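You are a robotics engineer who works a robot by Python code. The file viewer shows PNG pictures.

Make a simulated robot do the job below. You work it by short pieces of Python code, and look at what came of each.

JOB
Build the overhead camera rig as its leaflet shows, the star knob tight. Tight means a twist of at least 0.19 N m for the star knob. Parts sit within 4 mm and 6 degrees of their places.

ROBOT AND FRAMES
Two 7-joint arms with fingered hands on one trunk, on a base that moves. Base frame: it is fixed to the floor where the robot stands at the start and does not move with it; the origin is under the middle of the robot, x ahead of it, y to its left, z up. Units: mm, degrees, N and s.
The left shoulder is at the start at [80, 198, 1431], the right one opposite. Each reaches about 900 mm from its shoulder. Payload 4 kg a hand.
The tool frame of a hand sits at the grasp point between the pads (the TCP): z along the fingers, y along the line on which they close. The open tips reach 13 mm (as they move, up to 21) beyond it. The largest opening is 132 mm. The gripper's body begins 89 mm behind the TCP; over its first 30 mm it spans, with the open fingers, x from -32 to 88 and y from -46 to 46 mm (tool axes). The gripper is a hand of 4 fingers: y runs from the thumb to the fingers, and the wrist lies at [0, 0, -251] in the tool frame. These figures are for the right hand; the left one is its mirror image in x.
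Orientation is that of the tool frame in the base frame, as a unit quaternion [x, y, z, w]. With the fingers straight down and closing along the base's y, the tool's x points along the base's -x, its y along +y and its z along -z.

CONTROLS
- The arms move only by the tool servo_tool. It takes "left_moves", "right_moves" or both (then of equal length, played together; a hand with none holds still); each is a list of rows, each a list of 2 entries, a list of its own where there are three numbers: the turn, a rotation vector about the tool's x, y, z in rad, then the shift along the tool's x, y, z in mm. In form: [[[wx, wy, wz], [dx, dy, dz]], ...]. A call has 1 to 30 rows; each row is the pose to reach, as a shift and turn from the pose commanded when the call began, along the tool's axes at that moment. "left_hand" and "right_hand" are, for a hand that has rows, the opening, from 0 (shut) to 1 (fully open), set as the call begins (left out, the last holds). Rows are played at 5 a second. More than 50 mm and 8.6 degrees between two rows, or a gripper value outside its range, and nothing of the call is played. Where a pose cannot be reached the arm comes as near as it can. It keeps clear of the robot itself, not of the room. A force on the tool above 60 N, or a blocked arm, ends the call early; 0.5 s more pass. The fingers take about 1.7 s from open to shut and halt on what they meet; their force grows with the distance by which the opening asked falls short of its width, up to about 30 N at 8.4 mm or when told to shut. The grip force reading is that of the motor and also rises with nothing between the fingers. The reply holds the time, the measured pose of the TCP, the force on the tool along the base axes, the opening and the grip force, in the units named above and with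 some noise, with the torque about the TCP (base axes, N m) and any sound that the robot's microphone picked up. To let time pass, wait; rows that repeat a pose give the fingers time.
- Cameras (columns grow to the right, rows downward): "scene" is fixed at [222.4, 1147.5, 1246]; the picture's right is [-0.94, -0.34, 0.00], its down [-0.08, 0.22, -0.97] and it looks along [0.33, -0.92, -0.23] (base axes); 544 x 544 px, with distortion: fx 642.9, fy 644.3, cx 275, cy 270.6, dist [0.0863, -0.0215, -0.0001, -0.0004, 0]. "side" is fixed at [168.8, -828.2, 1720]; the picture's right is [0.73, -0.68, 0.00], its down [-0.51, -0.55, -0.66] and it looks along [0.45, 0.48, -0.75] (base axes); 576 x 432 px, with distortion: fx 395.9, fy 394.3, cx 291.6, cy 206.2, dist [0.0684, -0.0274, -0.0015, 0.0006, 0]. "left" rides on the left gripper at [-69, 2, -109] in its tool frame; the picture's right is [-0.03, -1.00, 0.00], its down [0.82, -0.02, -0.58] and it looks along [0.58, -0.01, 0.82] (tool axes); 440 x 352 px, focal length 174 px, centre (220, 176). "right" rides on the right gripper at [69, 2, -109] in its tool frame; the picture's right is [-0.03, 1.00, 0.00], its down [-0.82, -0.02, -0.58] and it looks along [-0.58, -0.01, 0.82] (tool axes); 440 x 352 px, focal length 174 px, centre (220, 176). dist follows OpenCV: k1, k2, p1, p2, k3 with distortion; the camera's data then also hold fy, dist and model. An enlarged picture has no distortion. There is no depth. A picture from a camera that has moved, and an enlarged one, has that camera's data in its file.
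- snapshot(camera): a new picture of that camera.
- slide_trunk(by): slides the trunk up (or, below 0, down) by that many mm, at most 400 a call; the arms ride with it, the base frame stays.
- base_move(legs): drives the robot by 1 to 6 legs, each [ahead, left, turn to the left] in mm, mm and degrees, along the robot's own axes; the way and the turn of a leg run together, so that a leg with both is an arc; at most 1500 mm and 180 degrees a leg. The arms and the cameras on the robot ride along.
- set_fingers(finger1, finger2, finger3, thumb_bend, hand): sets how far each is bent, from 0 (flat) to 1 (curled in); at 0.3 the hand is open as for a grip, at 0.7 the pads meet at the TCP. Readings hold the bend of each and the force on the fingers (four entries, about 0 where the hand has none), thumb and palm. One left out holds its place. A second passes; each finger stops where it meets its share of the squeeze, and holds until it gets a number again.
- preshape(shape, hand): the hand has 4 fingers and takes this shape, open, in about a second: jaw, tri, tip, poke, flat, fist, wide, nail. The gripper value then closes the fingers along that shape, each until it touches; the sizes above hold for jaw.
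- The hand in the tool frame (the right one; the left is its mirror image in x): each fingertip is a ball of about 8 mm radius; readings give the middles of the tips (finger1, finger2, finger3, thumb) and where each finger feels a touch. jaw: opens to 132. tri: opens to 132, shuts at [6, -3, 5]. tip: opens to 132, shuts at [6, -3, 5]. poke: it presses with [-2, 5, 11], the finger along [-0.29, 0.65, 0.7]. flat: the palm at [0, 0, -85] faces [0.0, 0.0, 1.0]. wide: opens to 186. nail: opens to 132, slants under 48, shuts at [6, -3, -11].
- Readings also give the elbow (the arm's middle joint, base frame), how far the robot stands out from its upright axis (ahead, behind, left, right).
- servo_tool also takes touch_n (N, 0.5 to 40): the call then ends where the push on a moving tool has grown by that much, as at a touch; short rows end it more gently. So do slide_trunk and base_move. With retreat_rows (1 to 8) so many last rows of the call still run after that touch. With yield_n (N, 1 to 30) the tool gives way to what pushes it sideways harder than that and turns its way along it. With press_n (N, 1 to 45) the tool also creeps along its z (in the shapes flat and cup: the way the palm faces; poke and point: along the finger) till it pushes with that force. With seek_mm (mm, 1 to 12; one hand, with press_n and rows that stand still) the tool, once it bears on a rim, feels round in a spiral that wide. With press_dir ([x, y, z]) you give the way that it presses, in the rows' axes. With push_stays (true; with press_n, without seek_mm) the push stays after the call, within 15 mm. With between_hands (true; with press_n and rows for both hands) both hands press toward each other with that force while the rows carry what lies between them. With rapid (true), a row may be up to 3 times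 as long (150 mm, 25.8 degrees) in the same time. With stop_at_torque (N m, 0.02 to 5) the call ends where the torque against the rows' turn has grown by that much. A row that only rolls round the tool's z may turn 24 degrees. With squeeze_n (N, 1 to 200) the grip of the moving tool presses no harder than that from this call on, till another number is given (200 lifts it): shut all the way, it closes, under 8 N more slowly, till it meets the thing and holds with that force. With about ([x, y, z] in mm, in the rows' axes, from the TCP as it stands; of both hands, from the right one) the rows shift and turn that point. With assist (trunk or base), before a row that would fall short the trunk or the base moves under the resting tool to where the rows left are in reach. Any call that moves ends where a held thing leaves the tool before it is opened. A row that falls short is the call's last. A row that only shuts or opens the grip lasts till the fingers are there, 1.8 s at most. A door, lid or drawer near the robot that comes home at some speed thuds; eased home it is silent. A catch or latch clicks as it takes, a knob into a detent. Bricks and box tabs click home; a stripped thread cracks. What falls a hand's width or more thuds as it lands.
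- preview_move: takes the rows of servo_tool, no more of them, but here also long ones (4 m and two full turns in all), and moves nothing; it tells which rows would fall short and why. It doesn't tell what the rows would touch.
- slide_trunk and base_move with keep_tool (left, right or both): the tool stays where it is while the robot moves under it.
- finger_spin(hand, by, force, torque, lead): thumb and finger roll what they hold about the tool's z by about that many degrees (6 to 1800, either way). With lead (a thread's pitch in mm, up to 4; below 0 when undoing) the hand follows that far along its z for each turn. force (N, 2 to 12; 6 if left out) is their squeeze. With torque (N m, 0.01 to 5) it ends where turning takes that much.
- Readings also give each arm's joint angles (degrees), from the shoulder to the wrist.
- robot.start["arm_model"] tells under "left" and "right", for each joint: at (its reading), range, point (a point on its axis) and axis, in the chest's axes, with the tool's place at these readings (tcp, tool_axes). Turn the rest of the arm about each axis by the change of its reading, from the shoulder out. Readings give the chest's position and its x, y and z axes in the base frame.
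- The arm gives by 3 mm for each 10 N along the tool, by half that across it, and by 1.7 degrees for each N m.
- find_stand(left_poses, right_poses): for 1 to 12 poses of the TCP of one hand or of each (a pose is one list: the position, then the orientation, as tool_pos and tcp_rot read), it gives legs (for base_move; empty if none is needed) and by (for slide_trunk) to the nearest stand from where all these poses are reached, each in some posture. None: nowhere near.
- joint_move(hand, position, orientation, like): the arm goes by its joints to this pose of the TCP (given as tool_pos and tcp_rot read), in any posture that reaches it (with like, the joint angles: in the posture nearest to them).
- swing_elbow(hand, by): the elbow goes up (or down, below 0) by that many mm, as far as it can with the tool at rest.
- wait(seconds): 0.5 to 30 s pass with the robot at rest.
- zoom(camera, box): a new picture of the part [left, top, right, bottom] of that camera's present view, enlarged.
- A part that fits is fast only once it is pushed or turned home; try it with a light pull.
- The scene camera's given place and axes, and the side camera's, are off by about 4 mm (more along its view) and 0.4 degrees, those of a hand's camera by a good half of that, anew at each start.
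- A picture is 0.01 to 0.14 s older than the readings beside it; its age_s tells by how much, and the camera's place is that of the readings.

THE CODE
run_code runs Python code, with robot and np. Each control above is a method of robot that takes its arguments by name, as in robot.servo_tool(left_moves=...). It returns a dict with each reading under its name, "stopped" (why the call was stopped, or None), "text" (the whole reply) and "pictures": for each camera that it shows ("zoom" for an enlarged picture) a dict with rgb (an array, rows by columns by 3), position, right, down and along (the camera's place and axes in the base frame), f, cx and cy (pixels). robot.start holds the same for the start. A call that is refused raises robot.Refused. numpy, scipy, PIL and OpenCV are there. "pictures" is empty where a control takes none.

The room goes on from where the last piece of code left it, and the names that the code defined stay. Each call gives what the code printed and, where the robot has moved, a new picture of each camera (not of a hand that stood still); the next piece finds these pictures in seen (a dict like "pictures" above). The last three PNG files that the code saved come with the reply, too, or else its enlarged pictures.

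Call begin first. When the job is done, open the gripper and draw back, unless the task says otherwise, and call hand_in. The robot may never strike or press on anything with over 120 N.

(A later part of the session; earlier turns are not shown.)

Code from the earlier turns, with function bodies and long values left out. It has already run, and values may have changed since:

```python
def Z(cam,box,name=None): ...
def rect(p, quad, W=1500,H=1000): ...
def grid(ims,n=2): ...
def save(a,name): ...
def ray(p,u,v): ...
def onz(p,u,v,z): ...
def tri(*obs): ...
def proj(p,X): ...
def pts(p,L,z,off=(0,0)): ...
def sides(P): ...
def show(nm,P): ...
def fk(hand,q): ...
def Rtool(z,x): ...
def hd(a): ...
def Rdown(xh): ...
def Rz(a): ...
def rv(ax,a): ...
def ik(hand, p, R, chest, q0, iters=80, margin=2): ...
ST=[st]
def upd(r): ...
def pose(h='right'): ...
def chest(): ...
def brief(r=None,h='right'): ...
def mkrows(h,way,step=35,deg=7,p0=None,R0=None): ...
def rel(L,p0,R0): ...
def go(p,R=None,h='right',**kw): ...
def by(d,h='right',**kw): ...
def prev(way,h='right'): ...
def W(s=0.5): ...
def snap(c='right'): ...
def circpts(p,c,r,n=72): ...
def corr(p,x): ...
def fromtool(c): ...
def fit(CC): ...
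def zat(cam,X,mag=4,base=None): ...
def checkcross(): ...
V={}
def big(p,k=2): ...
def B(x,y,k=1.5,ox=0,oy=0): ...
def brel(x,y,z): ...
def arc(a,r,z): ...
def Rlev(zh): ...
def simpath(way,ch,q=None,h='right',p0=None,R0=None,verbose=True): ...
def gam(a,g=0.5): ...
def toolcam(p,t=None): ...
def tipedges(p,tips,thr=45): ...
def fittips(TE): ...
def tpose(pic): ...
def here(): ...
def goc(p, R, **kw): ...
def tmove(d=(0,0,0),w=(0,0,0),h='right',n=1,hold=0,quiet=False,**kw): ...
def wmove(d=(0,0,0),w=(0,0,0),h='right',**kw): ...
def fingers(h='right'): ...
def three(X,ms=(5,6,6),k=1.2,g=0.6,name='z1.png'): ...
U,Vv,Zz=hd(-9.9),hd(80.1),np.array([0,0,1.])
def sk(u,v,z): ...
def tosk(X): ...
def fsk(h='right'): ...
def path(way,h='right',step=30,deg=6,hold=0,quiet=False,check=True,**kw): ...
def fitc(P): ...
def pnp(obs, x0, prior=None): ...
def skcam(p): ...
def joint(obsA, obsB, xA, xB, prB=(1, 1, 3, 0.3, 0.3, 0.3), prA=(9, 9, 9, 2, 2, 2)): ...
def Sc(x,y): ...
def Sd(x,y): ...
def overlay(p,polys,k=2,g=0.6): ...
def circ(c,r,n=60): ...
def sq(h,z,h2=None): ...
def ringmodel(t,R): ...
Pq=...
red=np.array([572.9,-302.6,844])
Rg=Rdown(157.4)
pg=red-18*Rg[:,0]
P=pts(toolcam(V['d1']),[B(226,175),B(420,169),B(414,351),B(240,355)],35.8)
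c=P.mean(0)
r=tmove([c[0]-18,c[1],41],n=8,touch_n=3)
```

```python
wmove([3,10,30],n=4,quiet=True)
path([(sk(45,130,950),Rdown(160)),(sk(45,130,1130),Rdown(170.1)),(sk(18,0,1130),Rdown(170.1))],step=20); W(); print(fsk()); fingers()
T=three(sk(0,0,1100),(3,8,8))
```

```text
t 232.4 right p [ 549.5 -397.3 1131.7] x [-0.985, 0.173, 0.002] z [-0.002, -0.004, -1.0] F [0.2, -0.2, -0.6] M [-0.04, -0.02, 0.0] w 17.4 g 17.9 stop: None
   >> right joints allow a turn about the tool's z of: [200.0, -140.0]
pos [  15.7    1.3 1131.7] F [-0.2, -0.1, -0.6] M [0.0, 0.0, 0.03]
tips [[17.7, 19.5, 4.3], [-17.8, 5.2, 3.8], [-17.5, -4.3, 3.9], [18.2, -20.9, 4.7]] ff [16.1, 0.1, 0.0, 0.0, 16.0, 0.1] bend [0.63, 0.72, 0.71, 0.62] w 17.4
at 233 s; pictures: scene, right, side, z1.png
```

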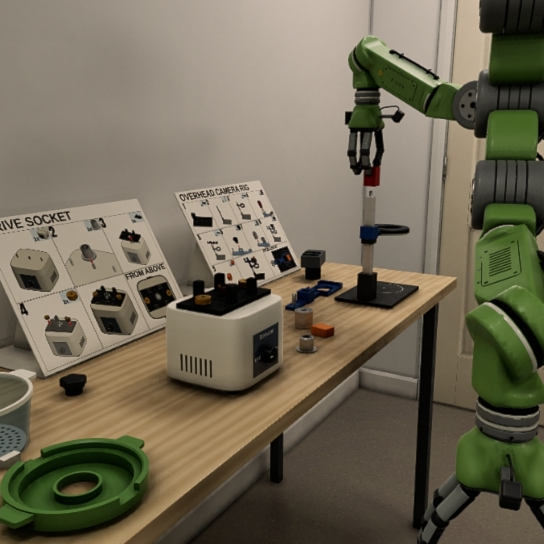

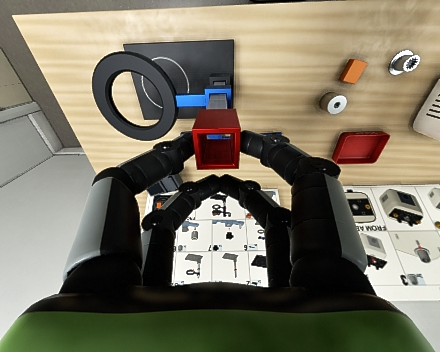

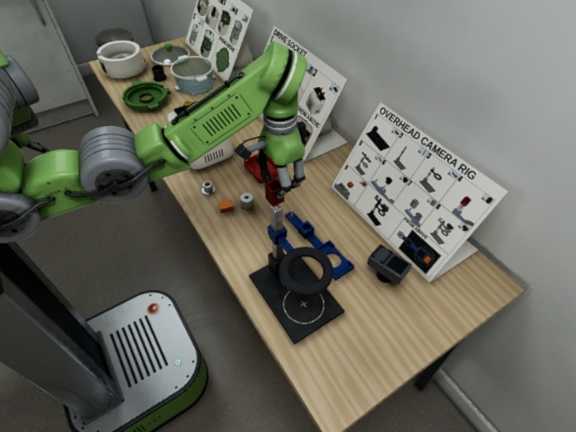

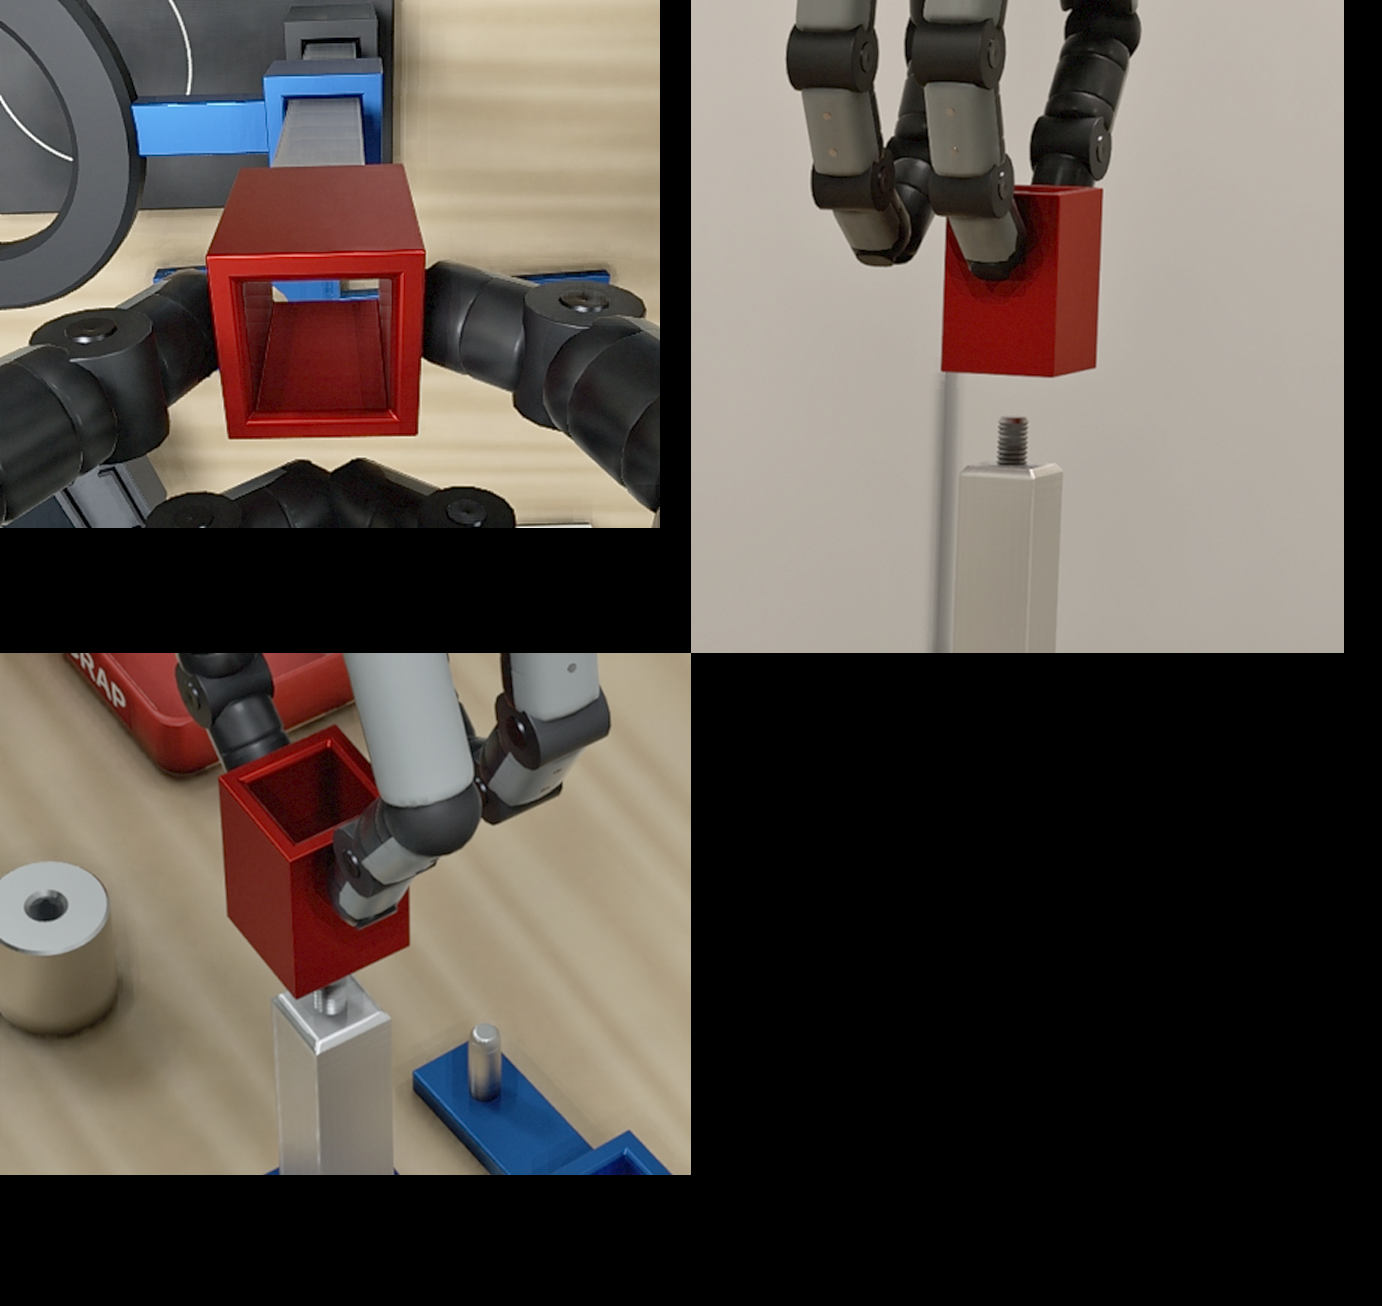

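```python
h_=14.75
oA=[(T[1],Sc(942,371),(h_,h_,0)),(T[1],Sc(1054,377),(-h_,h_,0)),(T[1],Sc(1096,367),(-h_,-h_,0)),(T[1],Sc(1059,194),(-h_,h_,44)),(T[1],Sc(1103,189),(-h_,-h_,44)),
(T[2],Sd(219,776),(-h_,h_,44)),(T[2],Sd(290,861),(-h_,-h_,44)),(T[2],Sd(335,725),(h_,h_,44)),(T[2],Sd(228,915),(-h_,h_,0)),(T[2],Sd(297,998),(-h_,-h_,0)),(T[2],Sd(410,944),(h_,-h_,0)),
(T[0],B(206,257),(-h_,-h_,44)),(T[0],B(426,251),(-h_,h_,44)),(T[0],B(418,435),(h_,h_,44)),(T[0],B(228,438),(h_,-h_,44)),(T[0],B(241,169),(-h_,-h_,0)),(T[0],B(405,164),(-h_,h_,0))]
g_=9.8
oB=[(T[1],Sc(960,474),(g_,g_,0)),(T[1],Sc(1035,479),(-g_,g_,0)),(T[1],Sc(1062,472),(-g_,-g_,0)),(T[2],Sd(272,1001),(-g_,g_,0)),(T[2],Sd(317,1055),(-g_,-g_,0)),(T[2],Sd(390,1019),(g_,-g_,0))]
x=joint(oA,oB,[0,0,1091,0,0,0],[-0.2,0.5,1064,0,0,0],prB=(3,3,3,.3,.3,.3))
wmove(-(x[0]-x[6])*U-(x[1]-x[7])*Vv+[0,0,-20],n=5,touch_n=3); W(); print(fsk())
T=three(sk(0,0,1085),(3,8,8))
```

```text
A [-1.62, 1.01, 1092.96, 0.1, 0.37, 0.07] 
B [-0.05, -0.9, 1066.11, -0.05, -0.09, 0.29] 
cam [2.03, -0.23, -0.25, -0.08, -0.05, -0.16] rms 1.73
A-B [-1.57, 1.91, 26.85, 0.15, 0.46, -0.22] sd [0.13, 0.2, 0.16, 0.33, 0.31, 0.32]
t 234.3 right p [ 552.5 -399.9 1108.1] x [-0.985, 0.173, 0.002] z [-0.002, -0.004, -1.0] F [0.2, -0.3, 0.0] M [-0.02, 0.0, 0.0] w 17.4 g 17.7 stop: None
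   >> right joints allow a turn about the tool's z of: [210.0, -140.0]
pos [  19.1   -1.  1108.5] F [-0.1, -0.1, -0.4] M [0.0, -0.01, -0.01]
at 235 s; pictures: scene, right, side, z1.png
```

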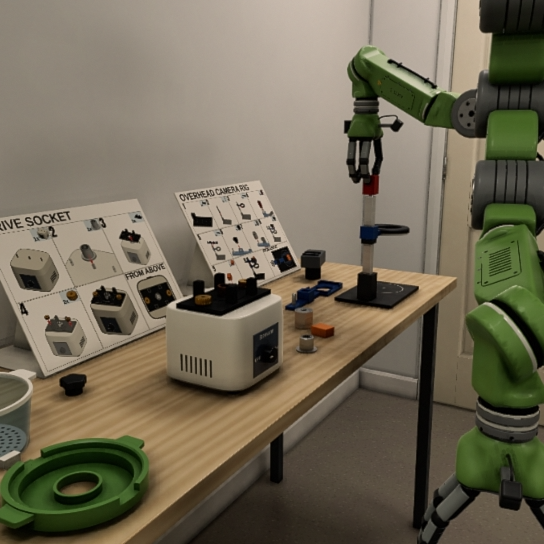

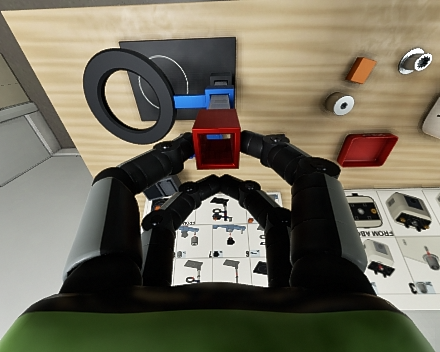

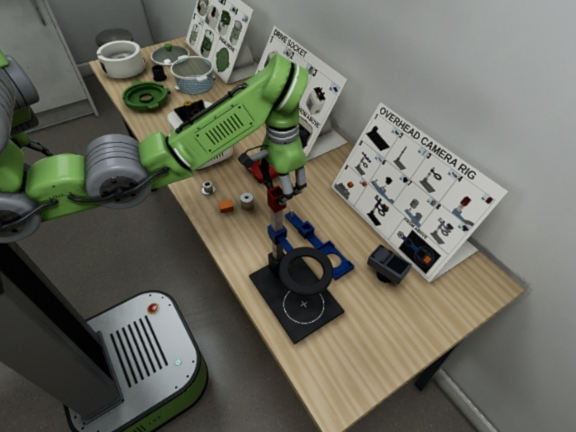

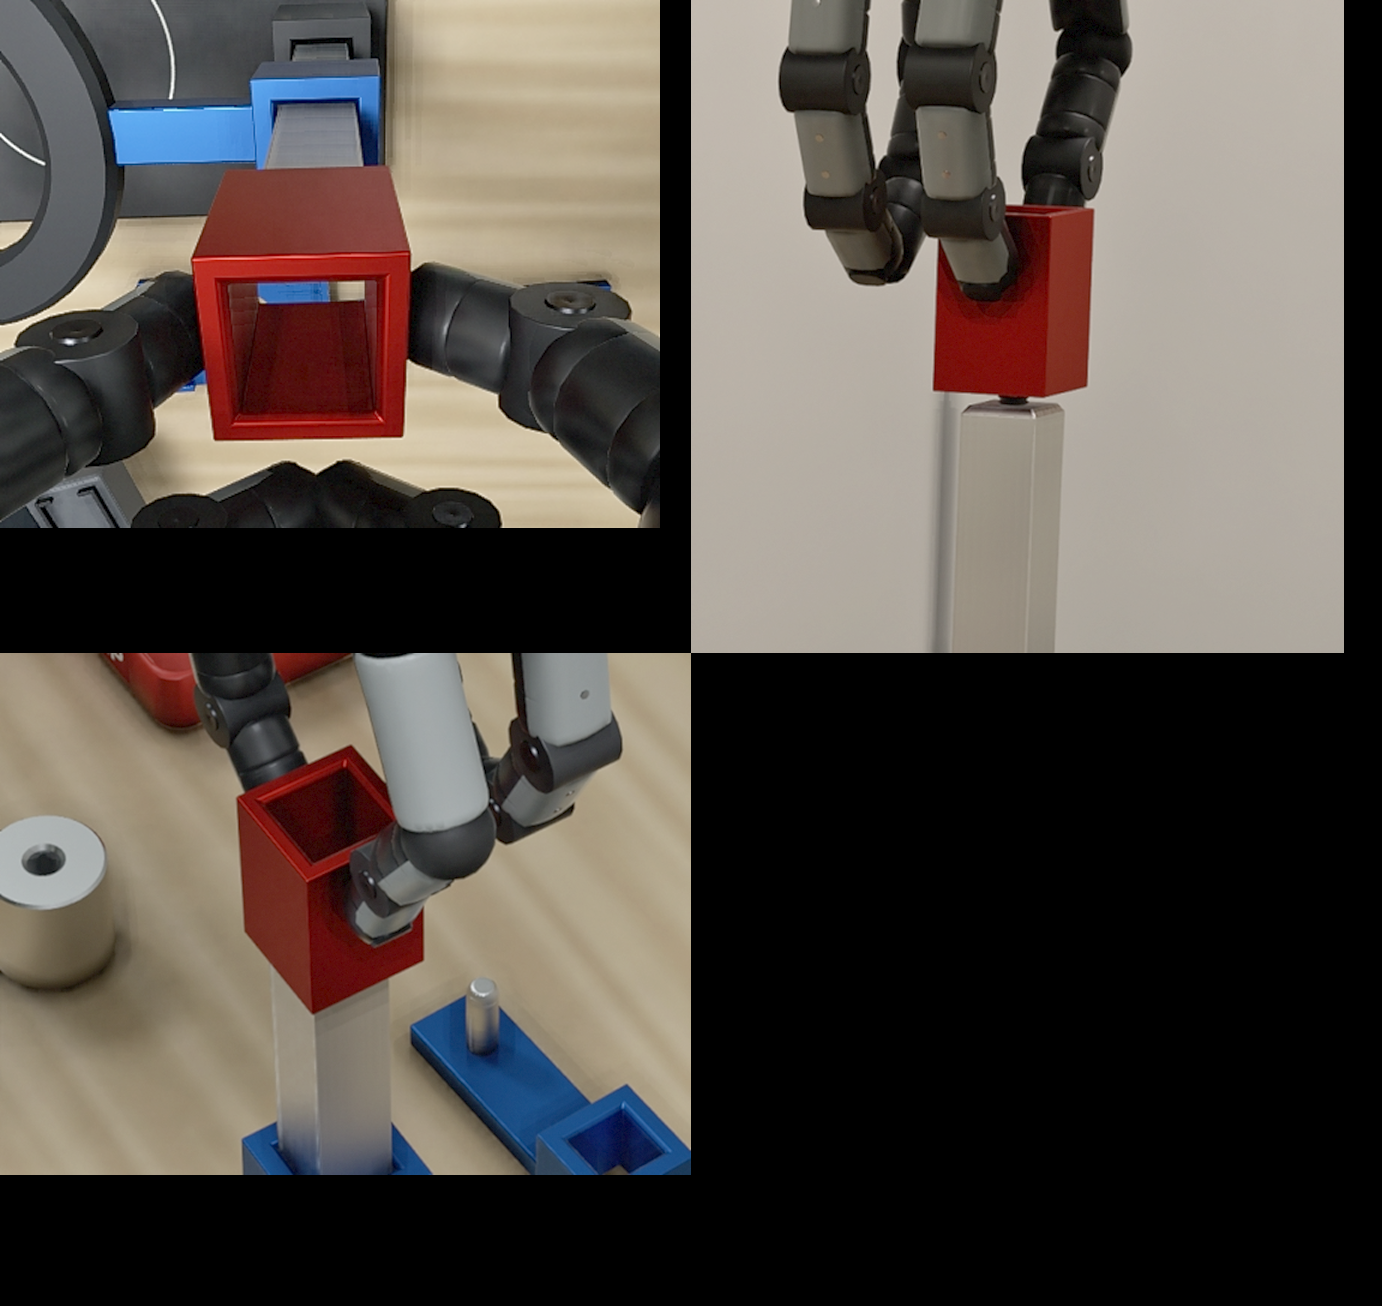

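```python
wmove(-0.4*U+0.3*Vv+[0,0,-2],n=1,quiet=True)
for d in (8,12,25,22,8,6):
    r=wmove([0,0,-d],n=6,touch_n=4,quiet=True); W(); print(fsk())
    if r['stopped']: break
T=three(sk(0,0,1020),(3,6,6))
```

```text
pos [  17.6   -1.1 1099.6] F [0.4, -0.0, -0.6] M [-0.02, -0.01, -0.02]
pos [  17.7   -1.6 1087.1] F [-0.5, 0.3, -0.6] M [0.01, -0.02, 0.0]
pos [  17.9   -1.1 1063.1] F [-0.0, 0.2, -0.6] M [0.02, 0.01, 0.03]
pos [  17.7   -0.6 1040.5] F [-0.2, 0.5, -0.5] M [0.0, 0.0, 0.0]
pos [  17.2   -0.2 1033. ] F [-0.2, 0.2, 0.8] M [0.0, 0.0, -0.04]
t 247.4 right p [ 550.9 -398.8 1032.7] x [-0.985, 0.173, 0.004] z [-0.004, -0.002, -1.0] F [-0.8, -0.3, 1.7] M [0.01, 0.05, 0.01] w 17.6 g 18.4 stop: stopped in row 5 (right hand): the force on the tool changed by as much as was asked; the commanded pose now lies on the row's line, as far along as the tool got
   >> right joints allow a turn about the tool's z of: [230.0, -140.0]
   >> stopped in row 5 (right hand): the force on the tool changed by as much as was asked; the commanded pose now lies on the row's line, as far along as the tool got
pos [  17.2   -0.  1032.7] F [-0.2, 0.3, 1.9] M [0.04, 0.02, 0.03]
at 248 s; pictures: scene, right, side, z1.png
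```

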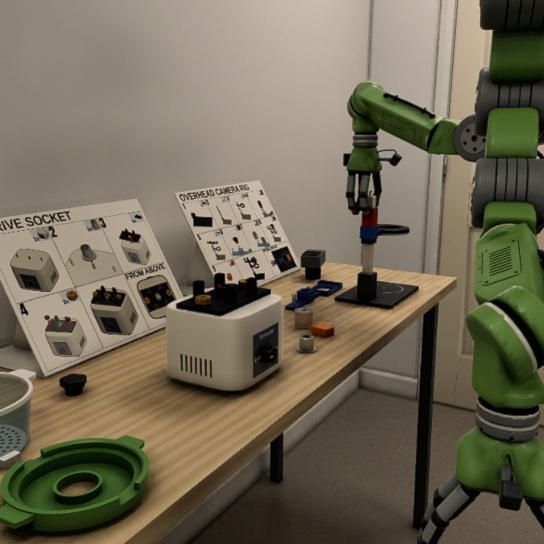

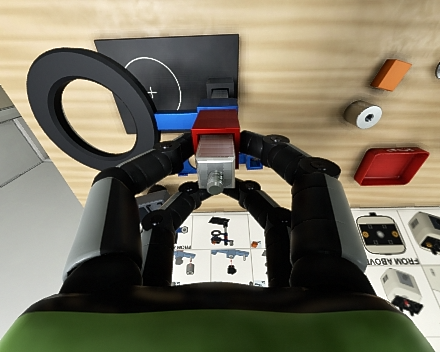

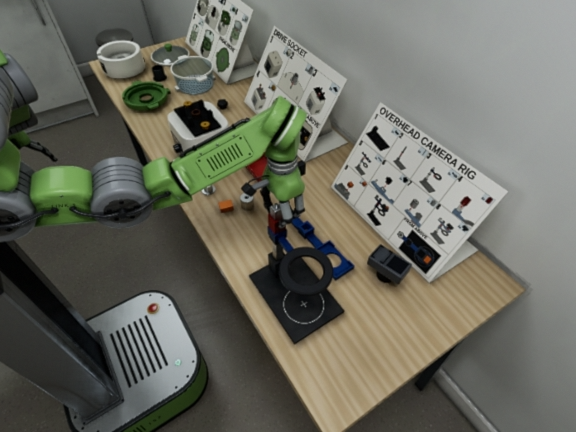

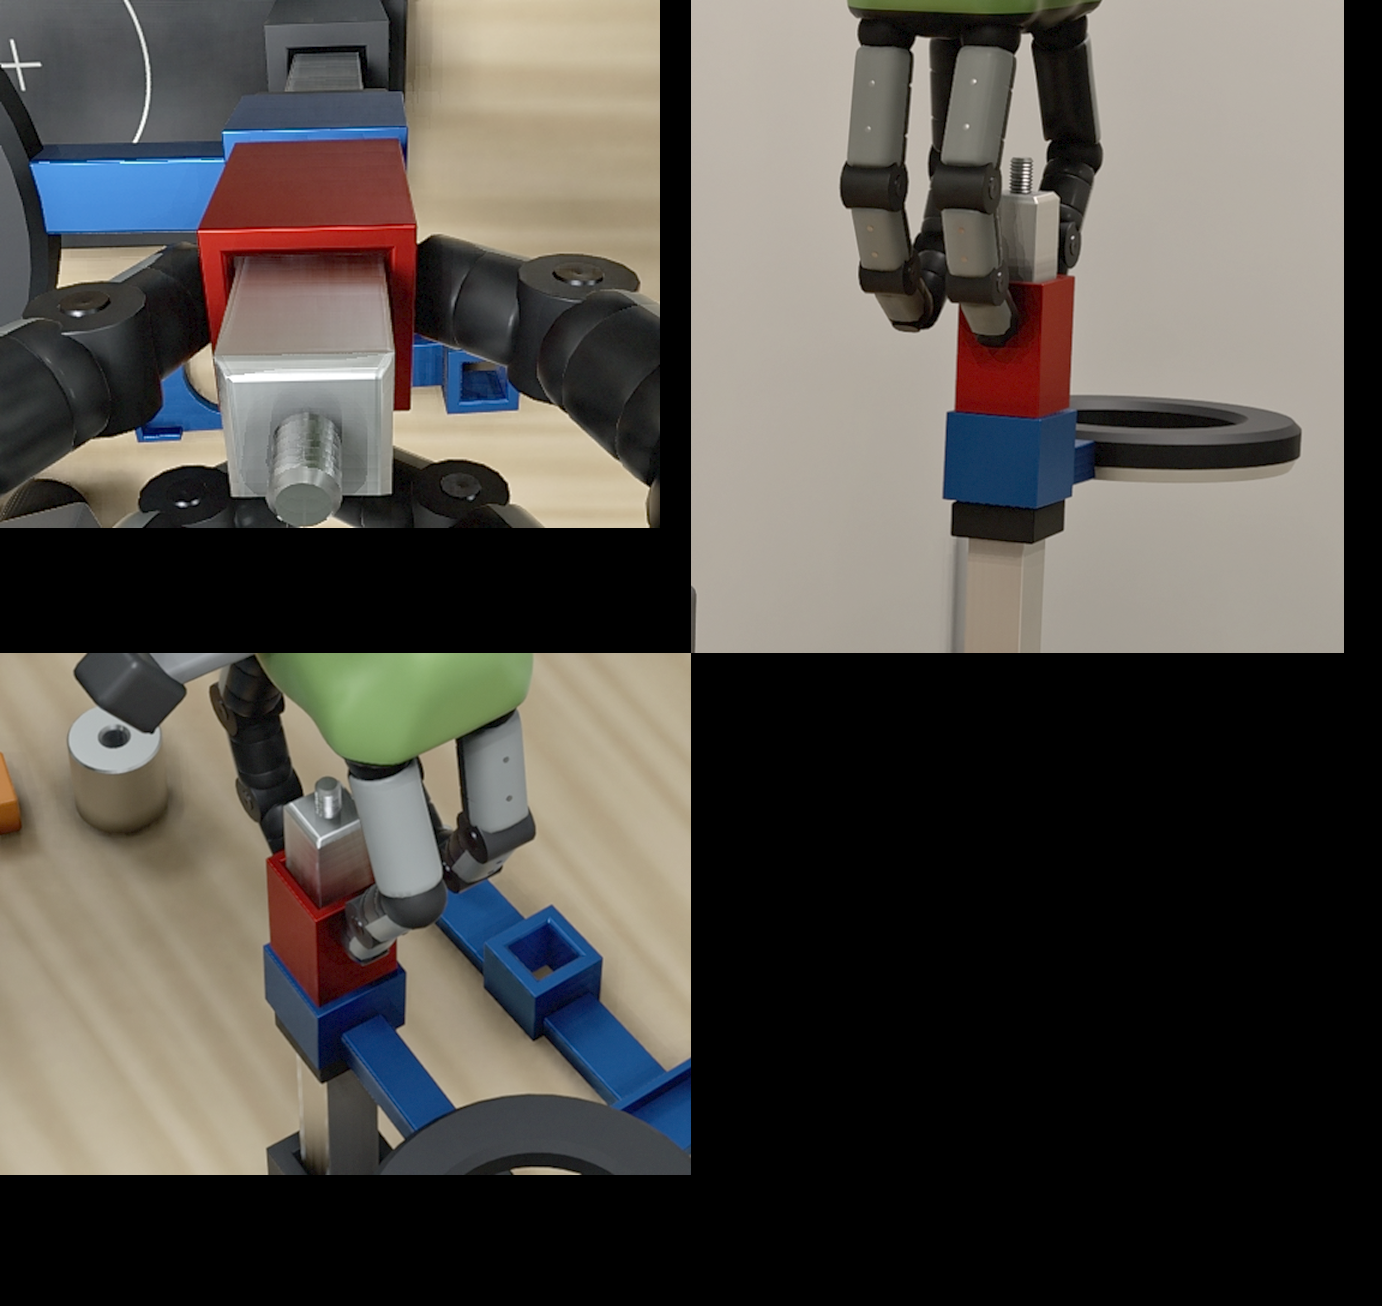

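```python
wmove([0,0,-2],n=2,hold=2,quiet=True); print(fsk())
wmove([0,0,2],n=1,hold=1,quiet=True); print(fsk())
tmove(hold=3,right_hand=0.36,quiet=True); print(fsk()); fingers()
wmove([0,0,95],n=8,touch_n=3); 
go(sk(60,40,1140),Rdown(150))
r=upd(robot.base_move(legs=[[75,160,0]])); brief(); print(chest())
path([(sk(140,120,1080),Rdown(85)),(sk(135,40,960),Rdown(85))],right_hand=0.7); W(); print(ST[0]['right_joint angles'],ST[0]['right_elbow'])
V['b1']=zat('right',[678,-352,820],3.5); V['b2']=zat('right',[660,-470,810],3.5); V['b3']=zat('scene',[675,-380,815],9); V['b4']=zat('side',[672,-400,815],3.8)
save(gam(grid([big(V['b1'],1.5),big(V['b3'],1.2),big(V['b4'],1.2),big(V['b2'],1.5)]),0.6),'z1.png')
```

```text
pos [  17.6    0.2 1032.6] F [-0.2, -0.1, 4.3] M [0.07, 0.1, -0.01]
pos [  17.1    0.1 1032.3] F [0.1, -0.4, 2.1] M [0.05, 0.06, 0.0]
pos [  17.4   -0.2 1031.5] F [-0.1, -0.1, 0.8] M [0.0, -0.01, 0.02]
tips [[17.6, 32.1, 6.5], [-17.8, 31.4, 4.8], [-18.0, -30.6, 5.0], [18.3, -32.0, 4.7]] ff [0.0, 0.0, 0.1, 0.0, 0.0, 0.0] bend [0.56, 0.56, 0.56, 0.55] w 48.2
t 255.6 right p [ 550.7 -398.7 1125.3] x [-0.985, 0.173, 0.002] z [-0.002, -0.004, -1.0] F [0.6, -0.1, 0.9] M [0.02, -0.01, 0.01] w 48.2 g 0.1 stop: None
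   >> right joints allow a turn about the tool's z of: [200.0, -140.0]
t 257.1 right p [ 601.  -366.4 1141.6] x [-0.867, 0.499, -0.001] z [0.002, 0.001, -1.0] F [-1.0, 0.5, -0.3] M [0.02, 0.03, 0.0] w 48.2 g 0.0 stop: None
   >> right joints allow a turn about the tool's z of: [190.0, -160.0]
t 259.3 right p [ 702.9 -223.8 1141.1] x [-0.865, 0.502, -0.002] z [0.002, -0.001, -1.0] F [0.3, -0.1, 1.3] M [0.0, -0.04, -0.01] w 48.2 g 0.1 stop: None
(215.9, 126.8, 1413.8, np.float64(-10.037851083556486))
t 263.1 right p [ 672.7 -380.5  959. ] x [0.086, 0.996, 0.007] z [0.002, 0.007, -1.0] F [0.0, 0.0, 0.7] M [0.01, -0.01, 0.03] w 87.5 g 0.0 stop: None
   >> right joints allow a turn about the tool's z of: [170.0, -190.0]
[25.6, 11.2, 60.3, 22.4, 38.6, -115.3, 7.6] [421.6, -203.9, 1225.9]
at 264 s; pictures: scene, right, left, side, z1.png
```

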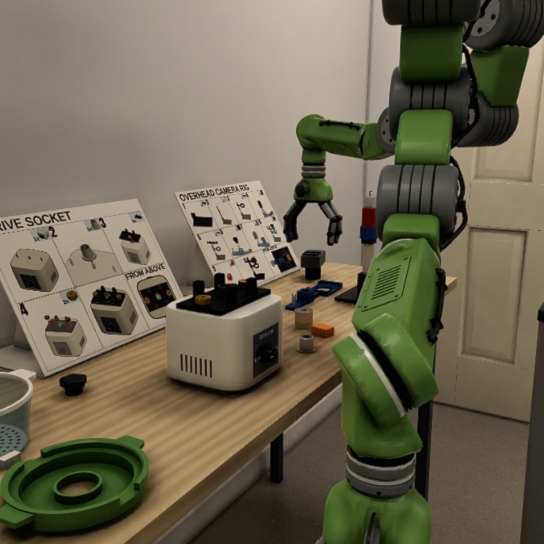

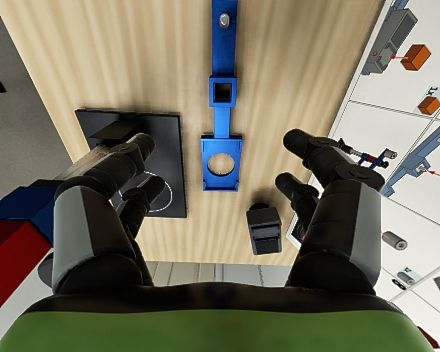

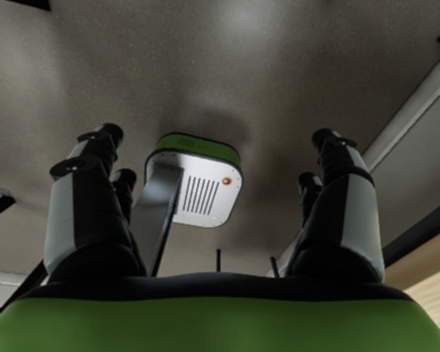

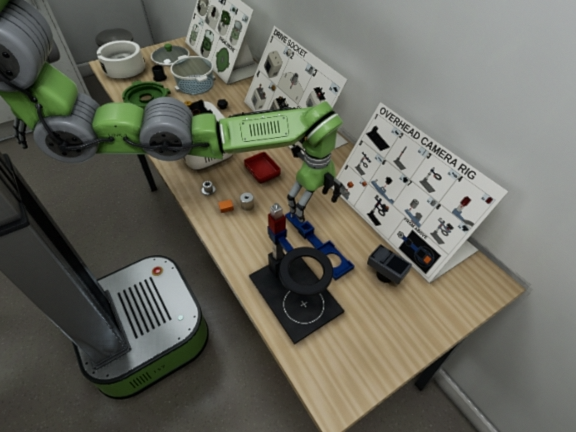

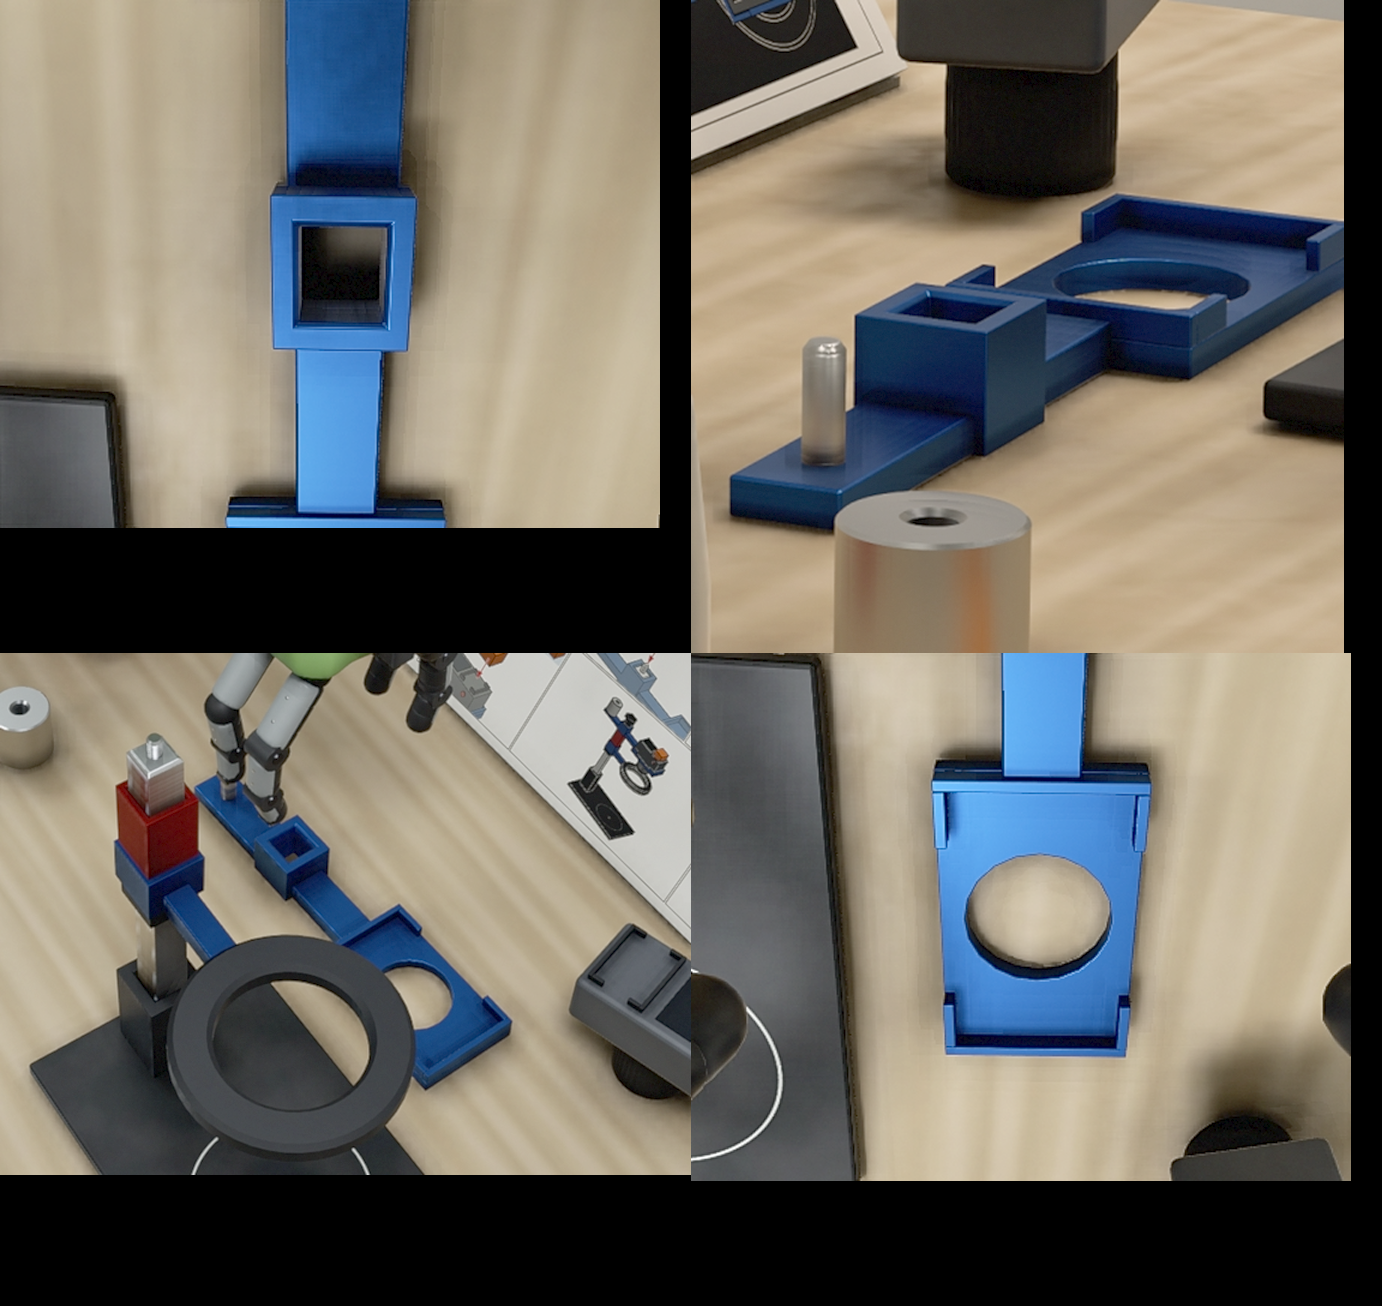

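```python
Pq=[tri((V['b1'],*B(271,197)),(V['b3'],*Sc(985,333)),(V['b4'],*Sd(255,840))),
tri((V['b1'],*B(416,194)),(V['b3'],*Sc(856,313)),(V['b4'],*Sd(295,815))),
tri((V['b1'],*B(409,351)),(V['b3'],*Sc(918,283)),(V['b4'],*Sd(328,849))),
tri((V['b1'],*B(274,348)),(V['b3'],*Sc(1048,301)),(V['b4'],*Sd(287,874)))]
print(Pq); Pb=np.array([p[0] for p in Pq]); show('sleeve',Pb)
def B2(x,y): return B(x,y,1.5,691,653)
print(tri((V['b2'],*B2(933,783)),(V['b3'],*Sc(1190,316))),tri((V['b2'],*B2(1126,1056)),(V['b3'],*Sc(1118,194)),(V['b4'],*Sd(511,1019))),tri((V['b2'],*B2(1151,783)),(V['b4'],*Sd(400,906))))
Pk=pts(V['b2'],[B2(933,783),B2(1151,783),B2(1126,1056),B2(946,1054)],816); show('cradle',Pk)
d=Pb.mean(0)-Pk.mean(0); print(np.linalg.norm(d[:2]),np.degrees(np.arctan2(d[1],d[0])))
show('cradle inner',pts(V['b2'],[B2(945,793),B2(1139,794),B2(1118,1048),B2(955,1046)],816))
print('hole',fitc(pts(V['b2'],[B2(*x) for x in [(965,915),(1112,915),(1040,854),(1038,980),(987,871),(1091,872)]],808)))
print('bar top',tri((V['b2'],*B2(1002,776)),(V['b3'],*Sc(1109,322))), pts(V['b1'],[B(297,355),B(380,355)],812))
print('rear bar top',onz(V['b3'],*Sc(731,515),800),pts(V['b1'],[B(287,100),B(403,100)],809))
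```

```text
[(array([ 666.9, -333.7,  828.7]), array([0.2, 0.7, 0.5])), (array([ 699.6, -336.9,  829.6]), array([0.5, 0.5, 0.9])), (array([ 695.5, -370.9,  829.1]), array([0.9, 0.1, 0.8])), (array([ 662.4, -366.8,  828.7]), array([0.2, 0.2, 0.1]))]
sleeve c [ 681.1 -352.1  829. ] sides [32.8 34.2 33.4 33.4] ang [ -5.6 -96.8 173.   82.1]
(array([ 640.7, -416.2,  814.6]), array([0.2, 0.2])) (array([ 691.1, -527.2,  814.8]), array([0.2, 0.9, 0.7])) (array([ 705. , -424.4,  812.9]), array([0.2, 0.2]))
cradle c [ 665.9 -470.7  816. ] sides [ 64.3 104.1  64.7 103.2] ang [ -6.5 -97.3 172.7  82.4]
119.645960993996 82.71311380937765
cradle inner c [ 666.  -470.6  816. ] sides [57.6 96.9 58.2 96.4] ang [ -6.9 -97.3 172.6  82.4]
hole (array([ 665.8, -470.7,   24.6]), 0.1)
bar top (array([ 661.1, -417.8,  810.8]), array([0.4, 0.4])) [[ 667.1 -373.   812. ]
 [ 689.4 -375.6  812. ]]
rear bar top [ 706.7 -267.3  800. ] [[ 672.3 -316.   809. ]
 [ 699.6 -319.2  809. ]]
at 264 s; pictures: none, as the robot has not moved
```

```python
bs=np.array([681.1,-352.1,828.5]); Rg=Rdown(82.7); pg=bs-22*Rg[:,0]
go([pg[0],pg[1],860],Rg,step=15,right_hand=0.37); W(); brief(); fingers(); print(ST[0]['right_elbow'])
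V['b1']=zat('right',bs-[2,20,5],2.2); save(gam(big(V['b1'],2),0.6),'z1.png')
```

```text
t 265.6 right p [ 678.7 -373.1  861.2] x [0.128, 0.992, -0.002] z [0.008, -0.003, -1.0] F [0.5, -0.3, 0.1] M [0.0, 0.01, 0.0] w 48.1 g 0.0 stop: None
   >> right joints allow a turn about the tool's z of: [170.0, -180.0]
t 266.1 right p [ 678.9 -373.2  861.3] x [0.128, 0.992, -0.002] z [0.008, -0.003, -1.0] F [-0.03, 0.07, -0.4] M [0.0, 0.01, 0.04] w 48.1 g 0.1 stop: None
tips [[17.6, 33.1, 4.6], [-18.2, 32.3, 4.6], [-17.5, -32.4, 5.2], [18.2, -32.6, 4.6]] ff [0.1, 0.1, 0.0, 0.1, 0.1, 0.0] bend [0.56, 0.55, 0.55, 0.56] w 48.1
[430.9, -203.1, 1196.8]
at 266 s; pictures: scene, right, side, z1.png
```

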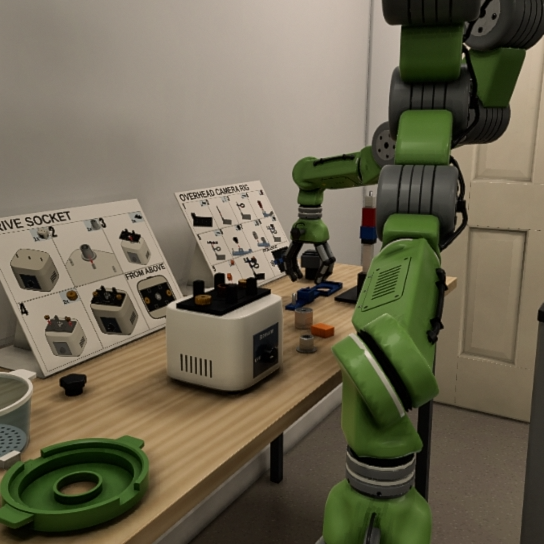

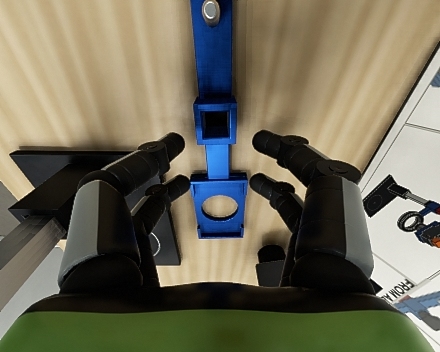

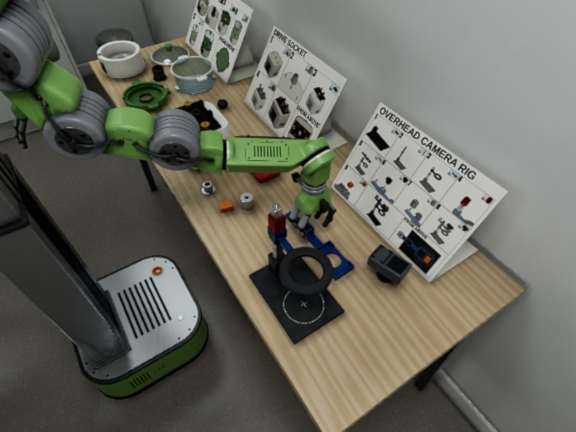

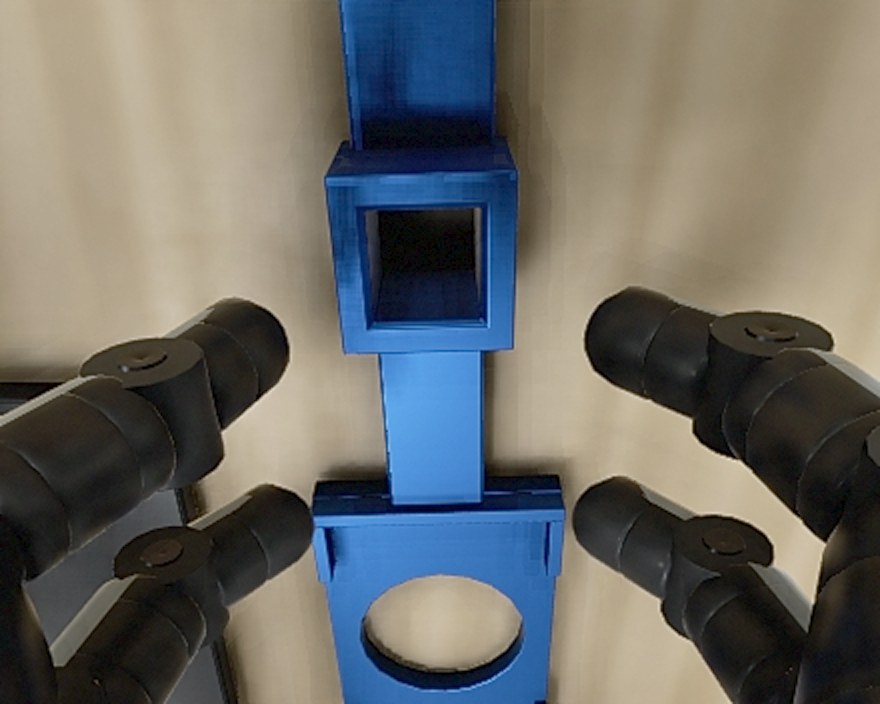

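```python
q=toolcam(V['b1'])
P=pts(q,[B(x,y,2) for x,y in [(326,177),(519,170),(514,349),(343,353)]],32.6); show('in tool',P); c=P.mean(0)
P2=pts(q,[B(x,y,2) for x,y in [(314,514),(564,508)]],46.6); print(P2.mean(0))
d=c-P2.mean(0); yaw=np.degrees(np.arctan2(d[1],d[0])); print(yaw)
tmove([c[0]-22,c[1]-22*np.radians(yaw),36],[0,0,yaw],n=6,touch_n=3,quiet=True); print(fsk())
r=tmove([0,0,14],n=10,touch_n=2.5,quiet=True); W(); print(fsk()); fingers()
```

```text
in tool c [21.  -2.  32.6] sides [33.8 33.8 34.3 33.5] ang [  89.6 -180.   -89.8    0.8]
[-46.   -1.7  46.6]
-0.26171179381118814
pos [136.2  46.1 825.2] F [-0.4, -0.9, -0.1] M [-0.02, -0.0, 0.01]
t 270.5 right p [ 676.6 -374.9  814.8] x [0.119, 0.993, -0.001] z [0.007, -0.002, -1.0] F [0.0, -0.8, 0.0] M [-0.05, 0.04, 0.02] w 49.2 g 0.0 stop: stopped in row 10 (right hand): the force on the tool changed by as much as was asked; the commanded pose now lies on the row's line, as far along as the tool got
   >> right joints allow a turn about the tool's z of: [170.0, -170.0]
   >> stopped in row 10 (right hand): the force on the tool changed by as much as was asked; the commanded pose now lies on the row's line, as far along as the tool got
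pos [137.   45.1 814.9] F [-0.2, -0.3, 0.1] M [0.0, 0.04, 0.04]
tips [[17.6, 33.1, 4.6], [-18.2, 32.3, 4.6], [-17.3, -33.4, 4.5], [17.9, -32.7, 4.2]] ff [0.0, 0.0, 0.1, 0.0, 0.1, 0.1] bend [0.56, 0.55, 0.55, 0.55] w 49.2
at 271 s; pictures: scene, right, side
```

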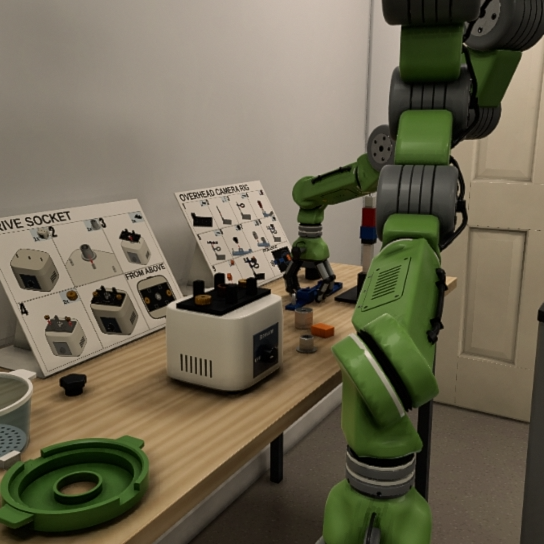

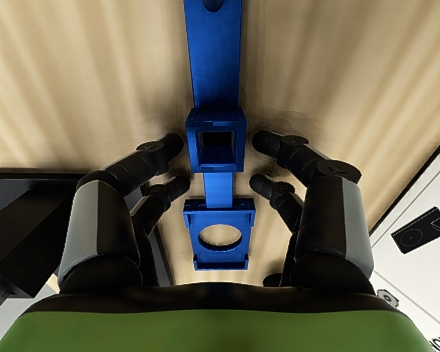

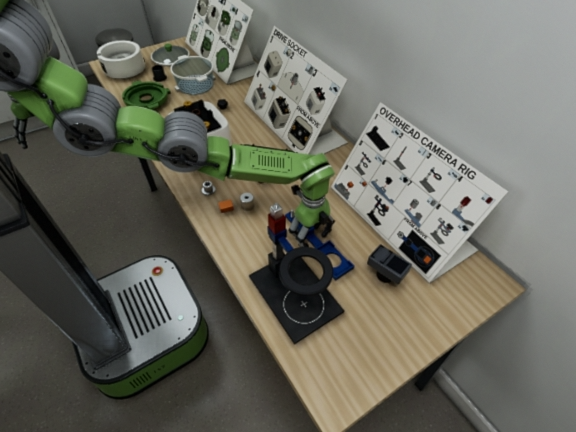

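```python
tmove(hold=4,right_hand=0.0,squeeze_n=22,quiet=True); fingers(); print(fsk())
wmove([0,0,25],n=6,quiet=True); W(); print(fsk()); fingers()
V['b1']=zat('right',bs+[-2,-20,20],1.8); V['b3']=zat('scene',[675,-380,840],8)
save(gam(grid([big(V['b1'],1.5),big(V['b3'],1.2)]),0.6),'z1.png')
```

```text
tips [[17.8, 21.3, 3.6], [-17.7, 16.4, 5.2], [-17.9, -16.6, 5.0], [18.2, -21.2, 4.9]] ff [18.6, 18.8, 19.4, 0.0, 19.1, 0.0] bend [0.62, 0.65, 0.65, 0.61] w 26.7
pos [137.5  46.2 814.7] F [-0.0, -0.0, 0.4] M [0.01, 0.03, -0.02]
pos [137.1  45.2 839.3] F [-0.0, 0.1, -2.1] M [0.04, 0.02, -0.02]
tips [[17.8, 21.3, 3.6], [-17.7, 16.4, 5.2], [-17.9, -16.6, 5.0], [18.2, -21.2, 4.9]] ff [18.7, 18.9, 18.5, 0.0, 18.9, 0.0] bend [0.62, 0.65, 0.65, 0.61] w 26.7
at 275 s; pictures: scene, right, side, z1.png
```

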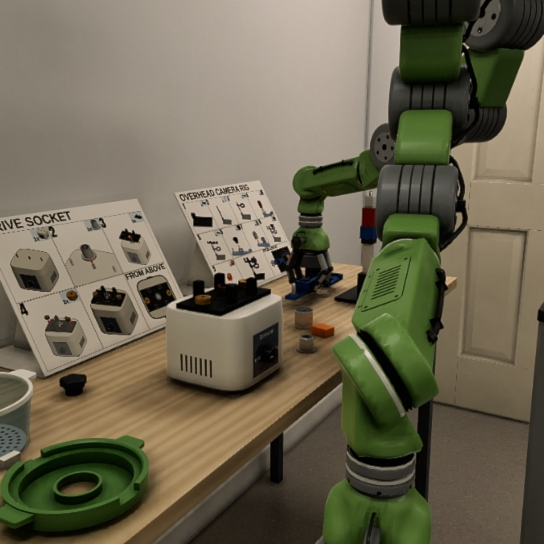

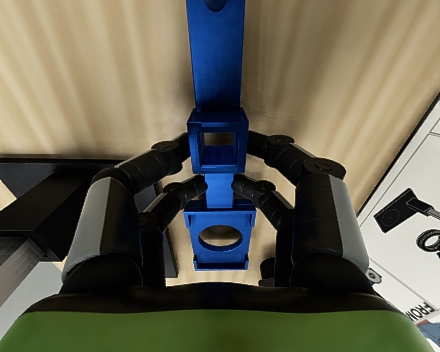

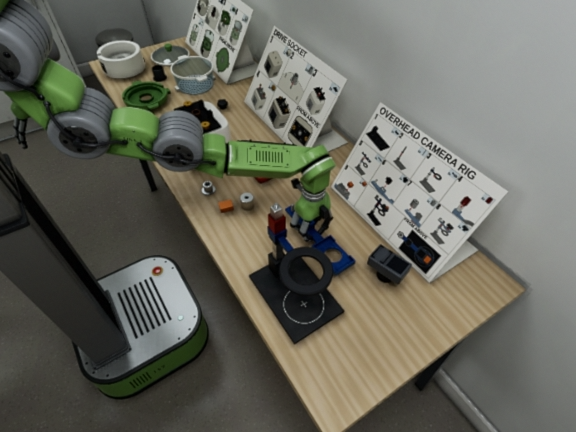

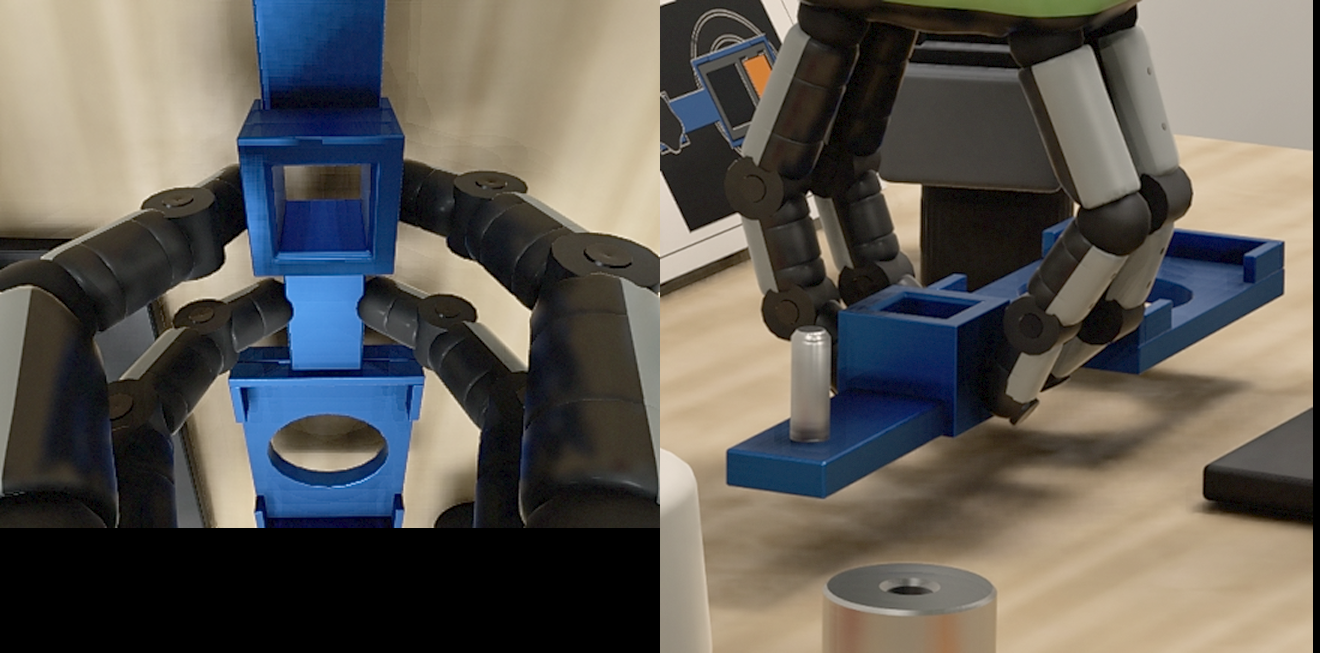

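```python
path([(sk(137,45,1000),Rdown(82)),(sk(125,20,1112),Rdown(80.1))],step=20)
r=upd(robot.base_move(legs=[[-70,-20,0]])); brief(); print(chest())
go(sk(0,-22,1108),Rdown(80.1),step=15); W(); print(fsk()); print(ST[0]['right_joint angles'])
T=three(sk(0,-10,1095),(2.2,7,6))
```

```text
t 278.6 right p [ 661.4 -397.2 1112.9] x [0.178, 0.984, -0.002] z [-0.007, -0.001, -1.0] F [1.1, -0.1, -2.5] M [0.07, -0.01, 0.0] w 26.6 g 22.1 stop: None
   >> right joints allow a turn about the tool's z of: [150.0, -210.0]
t 280.2 right p [ 584.6 -406.6 1114.1] x [0.178, 0.984, 0.003] z [0.006, 0.002, -1.0] F [0.0, 0.2, -2.1] M [0.06, 0.0, 0.0] w 26.6 g 21.9 stop: None
(136.2, 115.4, 1406.1, np.float64(-10.049134356382913))
t 281.5 right p [ 533.9 -416.4 1105.9] x [0.168, 0.986, -0.001] z [0.001, -0.002, -1.0] F [-0.6, 0.7, -0.6] M [0.06, -0.07, -0.02] w 26.9 g 22.0 stop: None
   >> right joints allow a turn about the tool's z of: [150.0, -210.0]
pos [   4.4  -20.2 1106.1] F [0.0, 0.2, -2.2] M [0.05, -0.02, 0.0]
[32.9, 4.2, 91.3, 13.7, 54.2, -140.5, 21.0]
at 282 s; pictures: scene, right, left, side, z1.png
```

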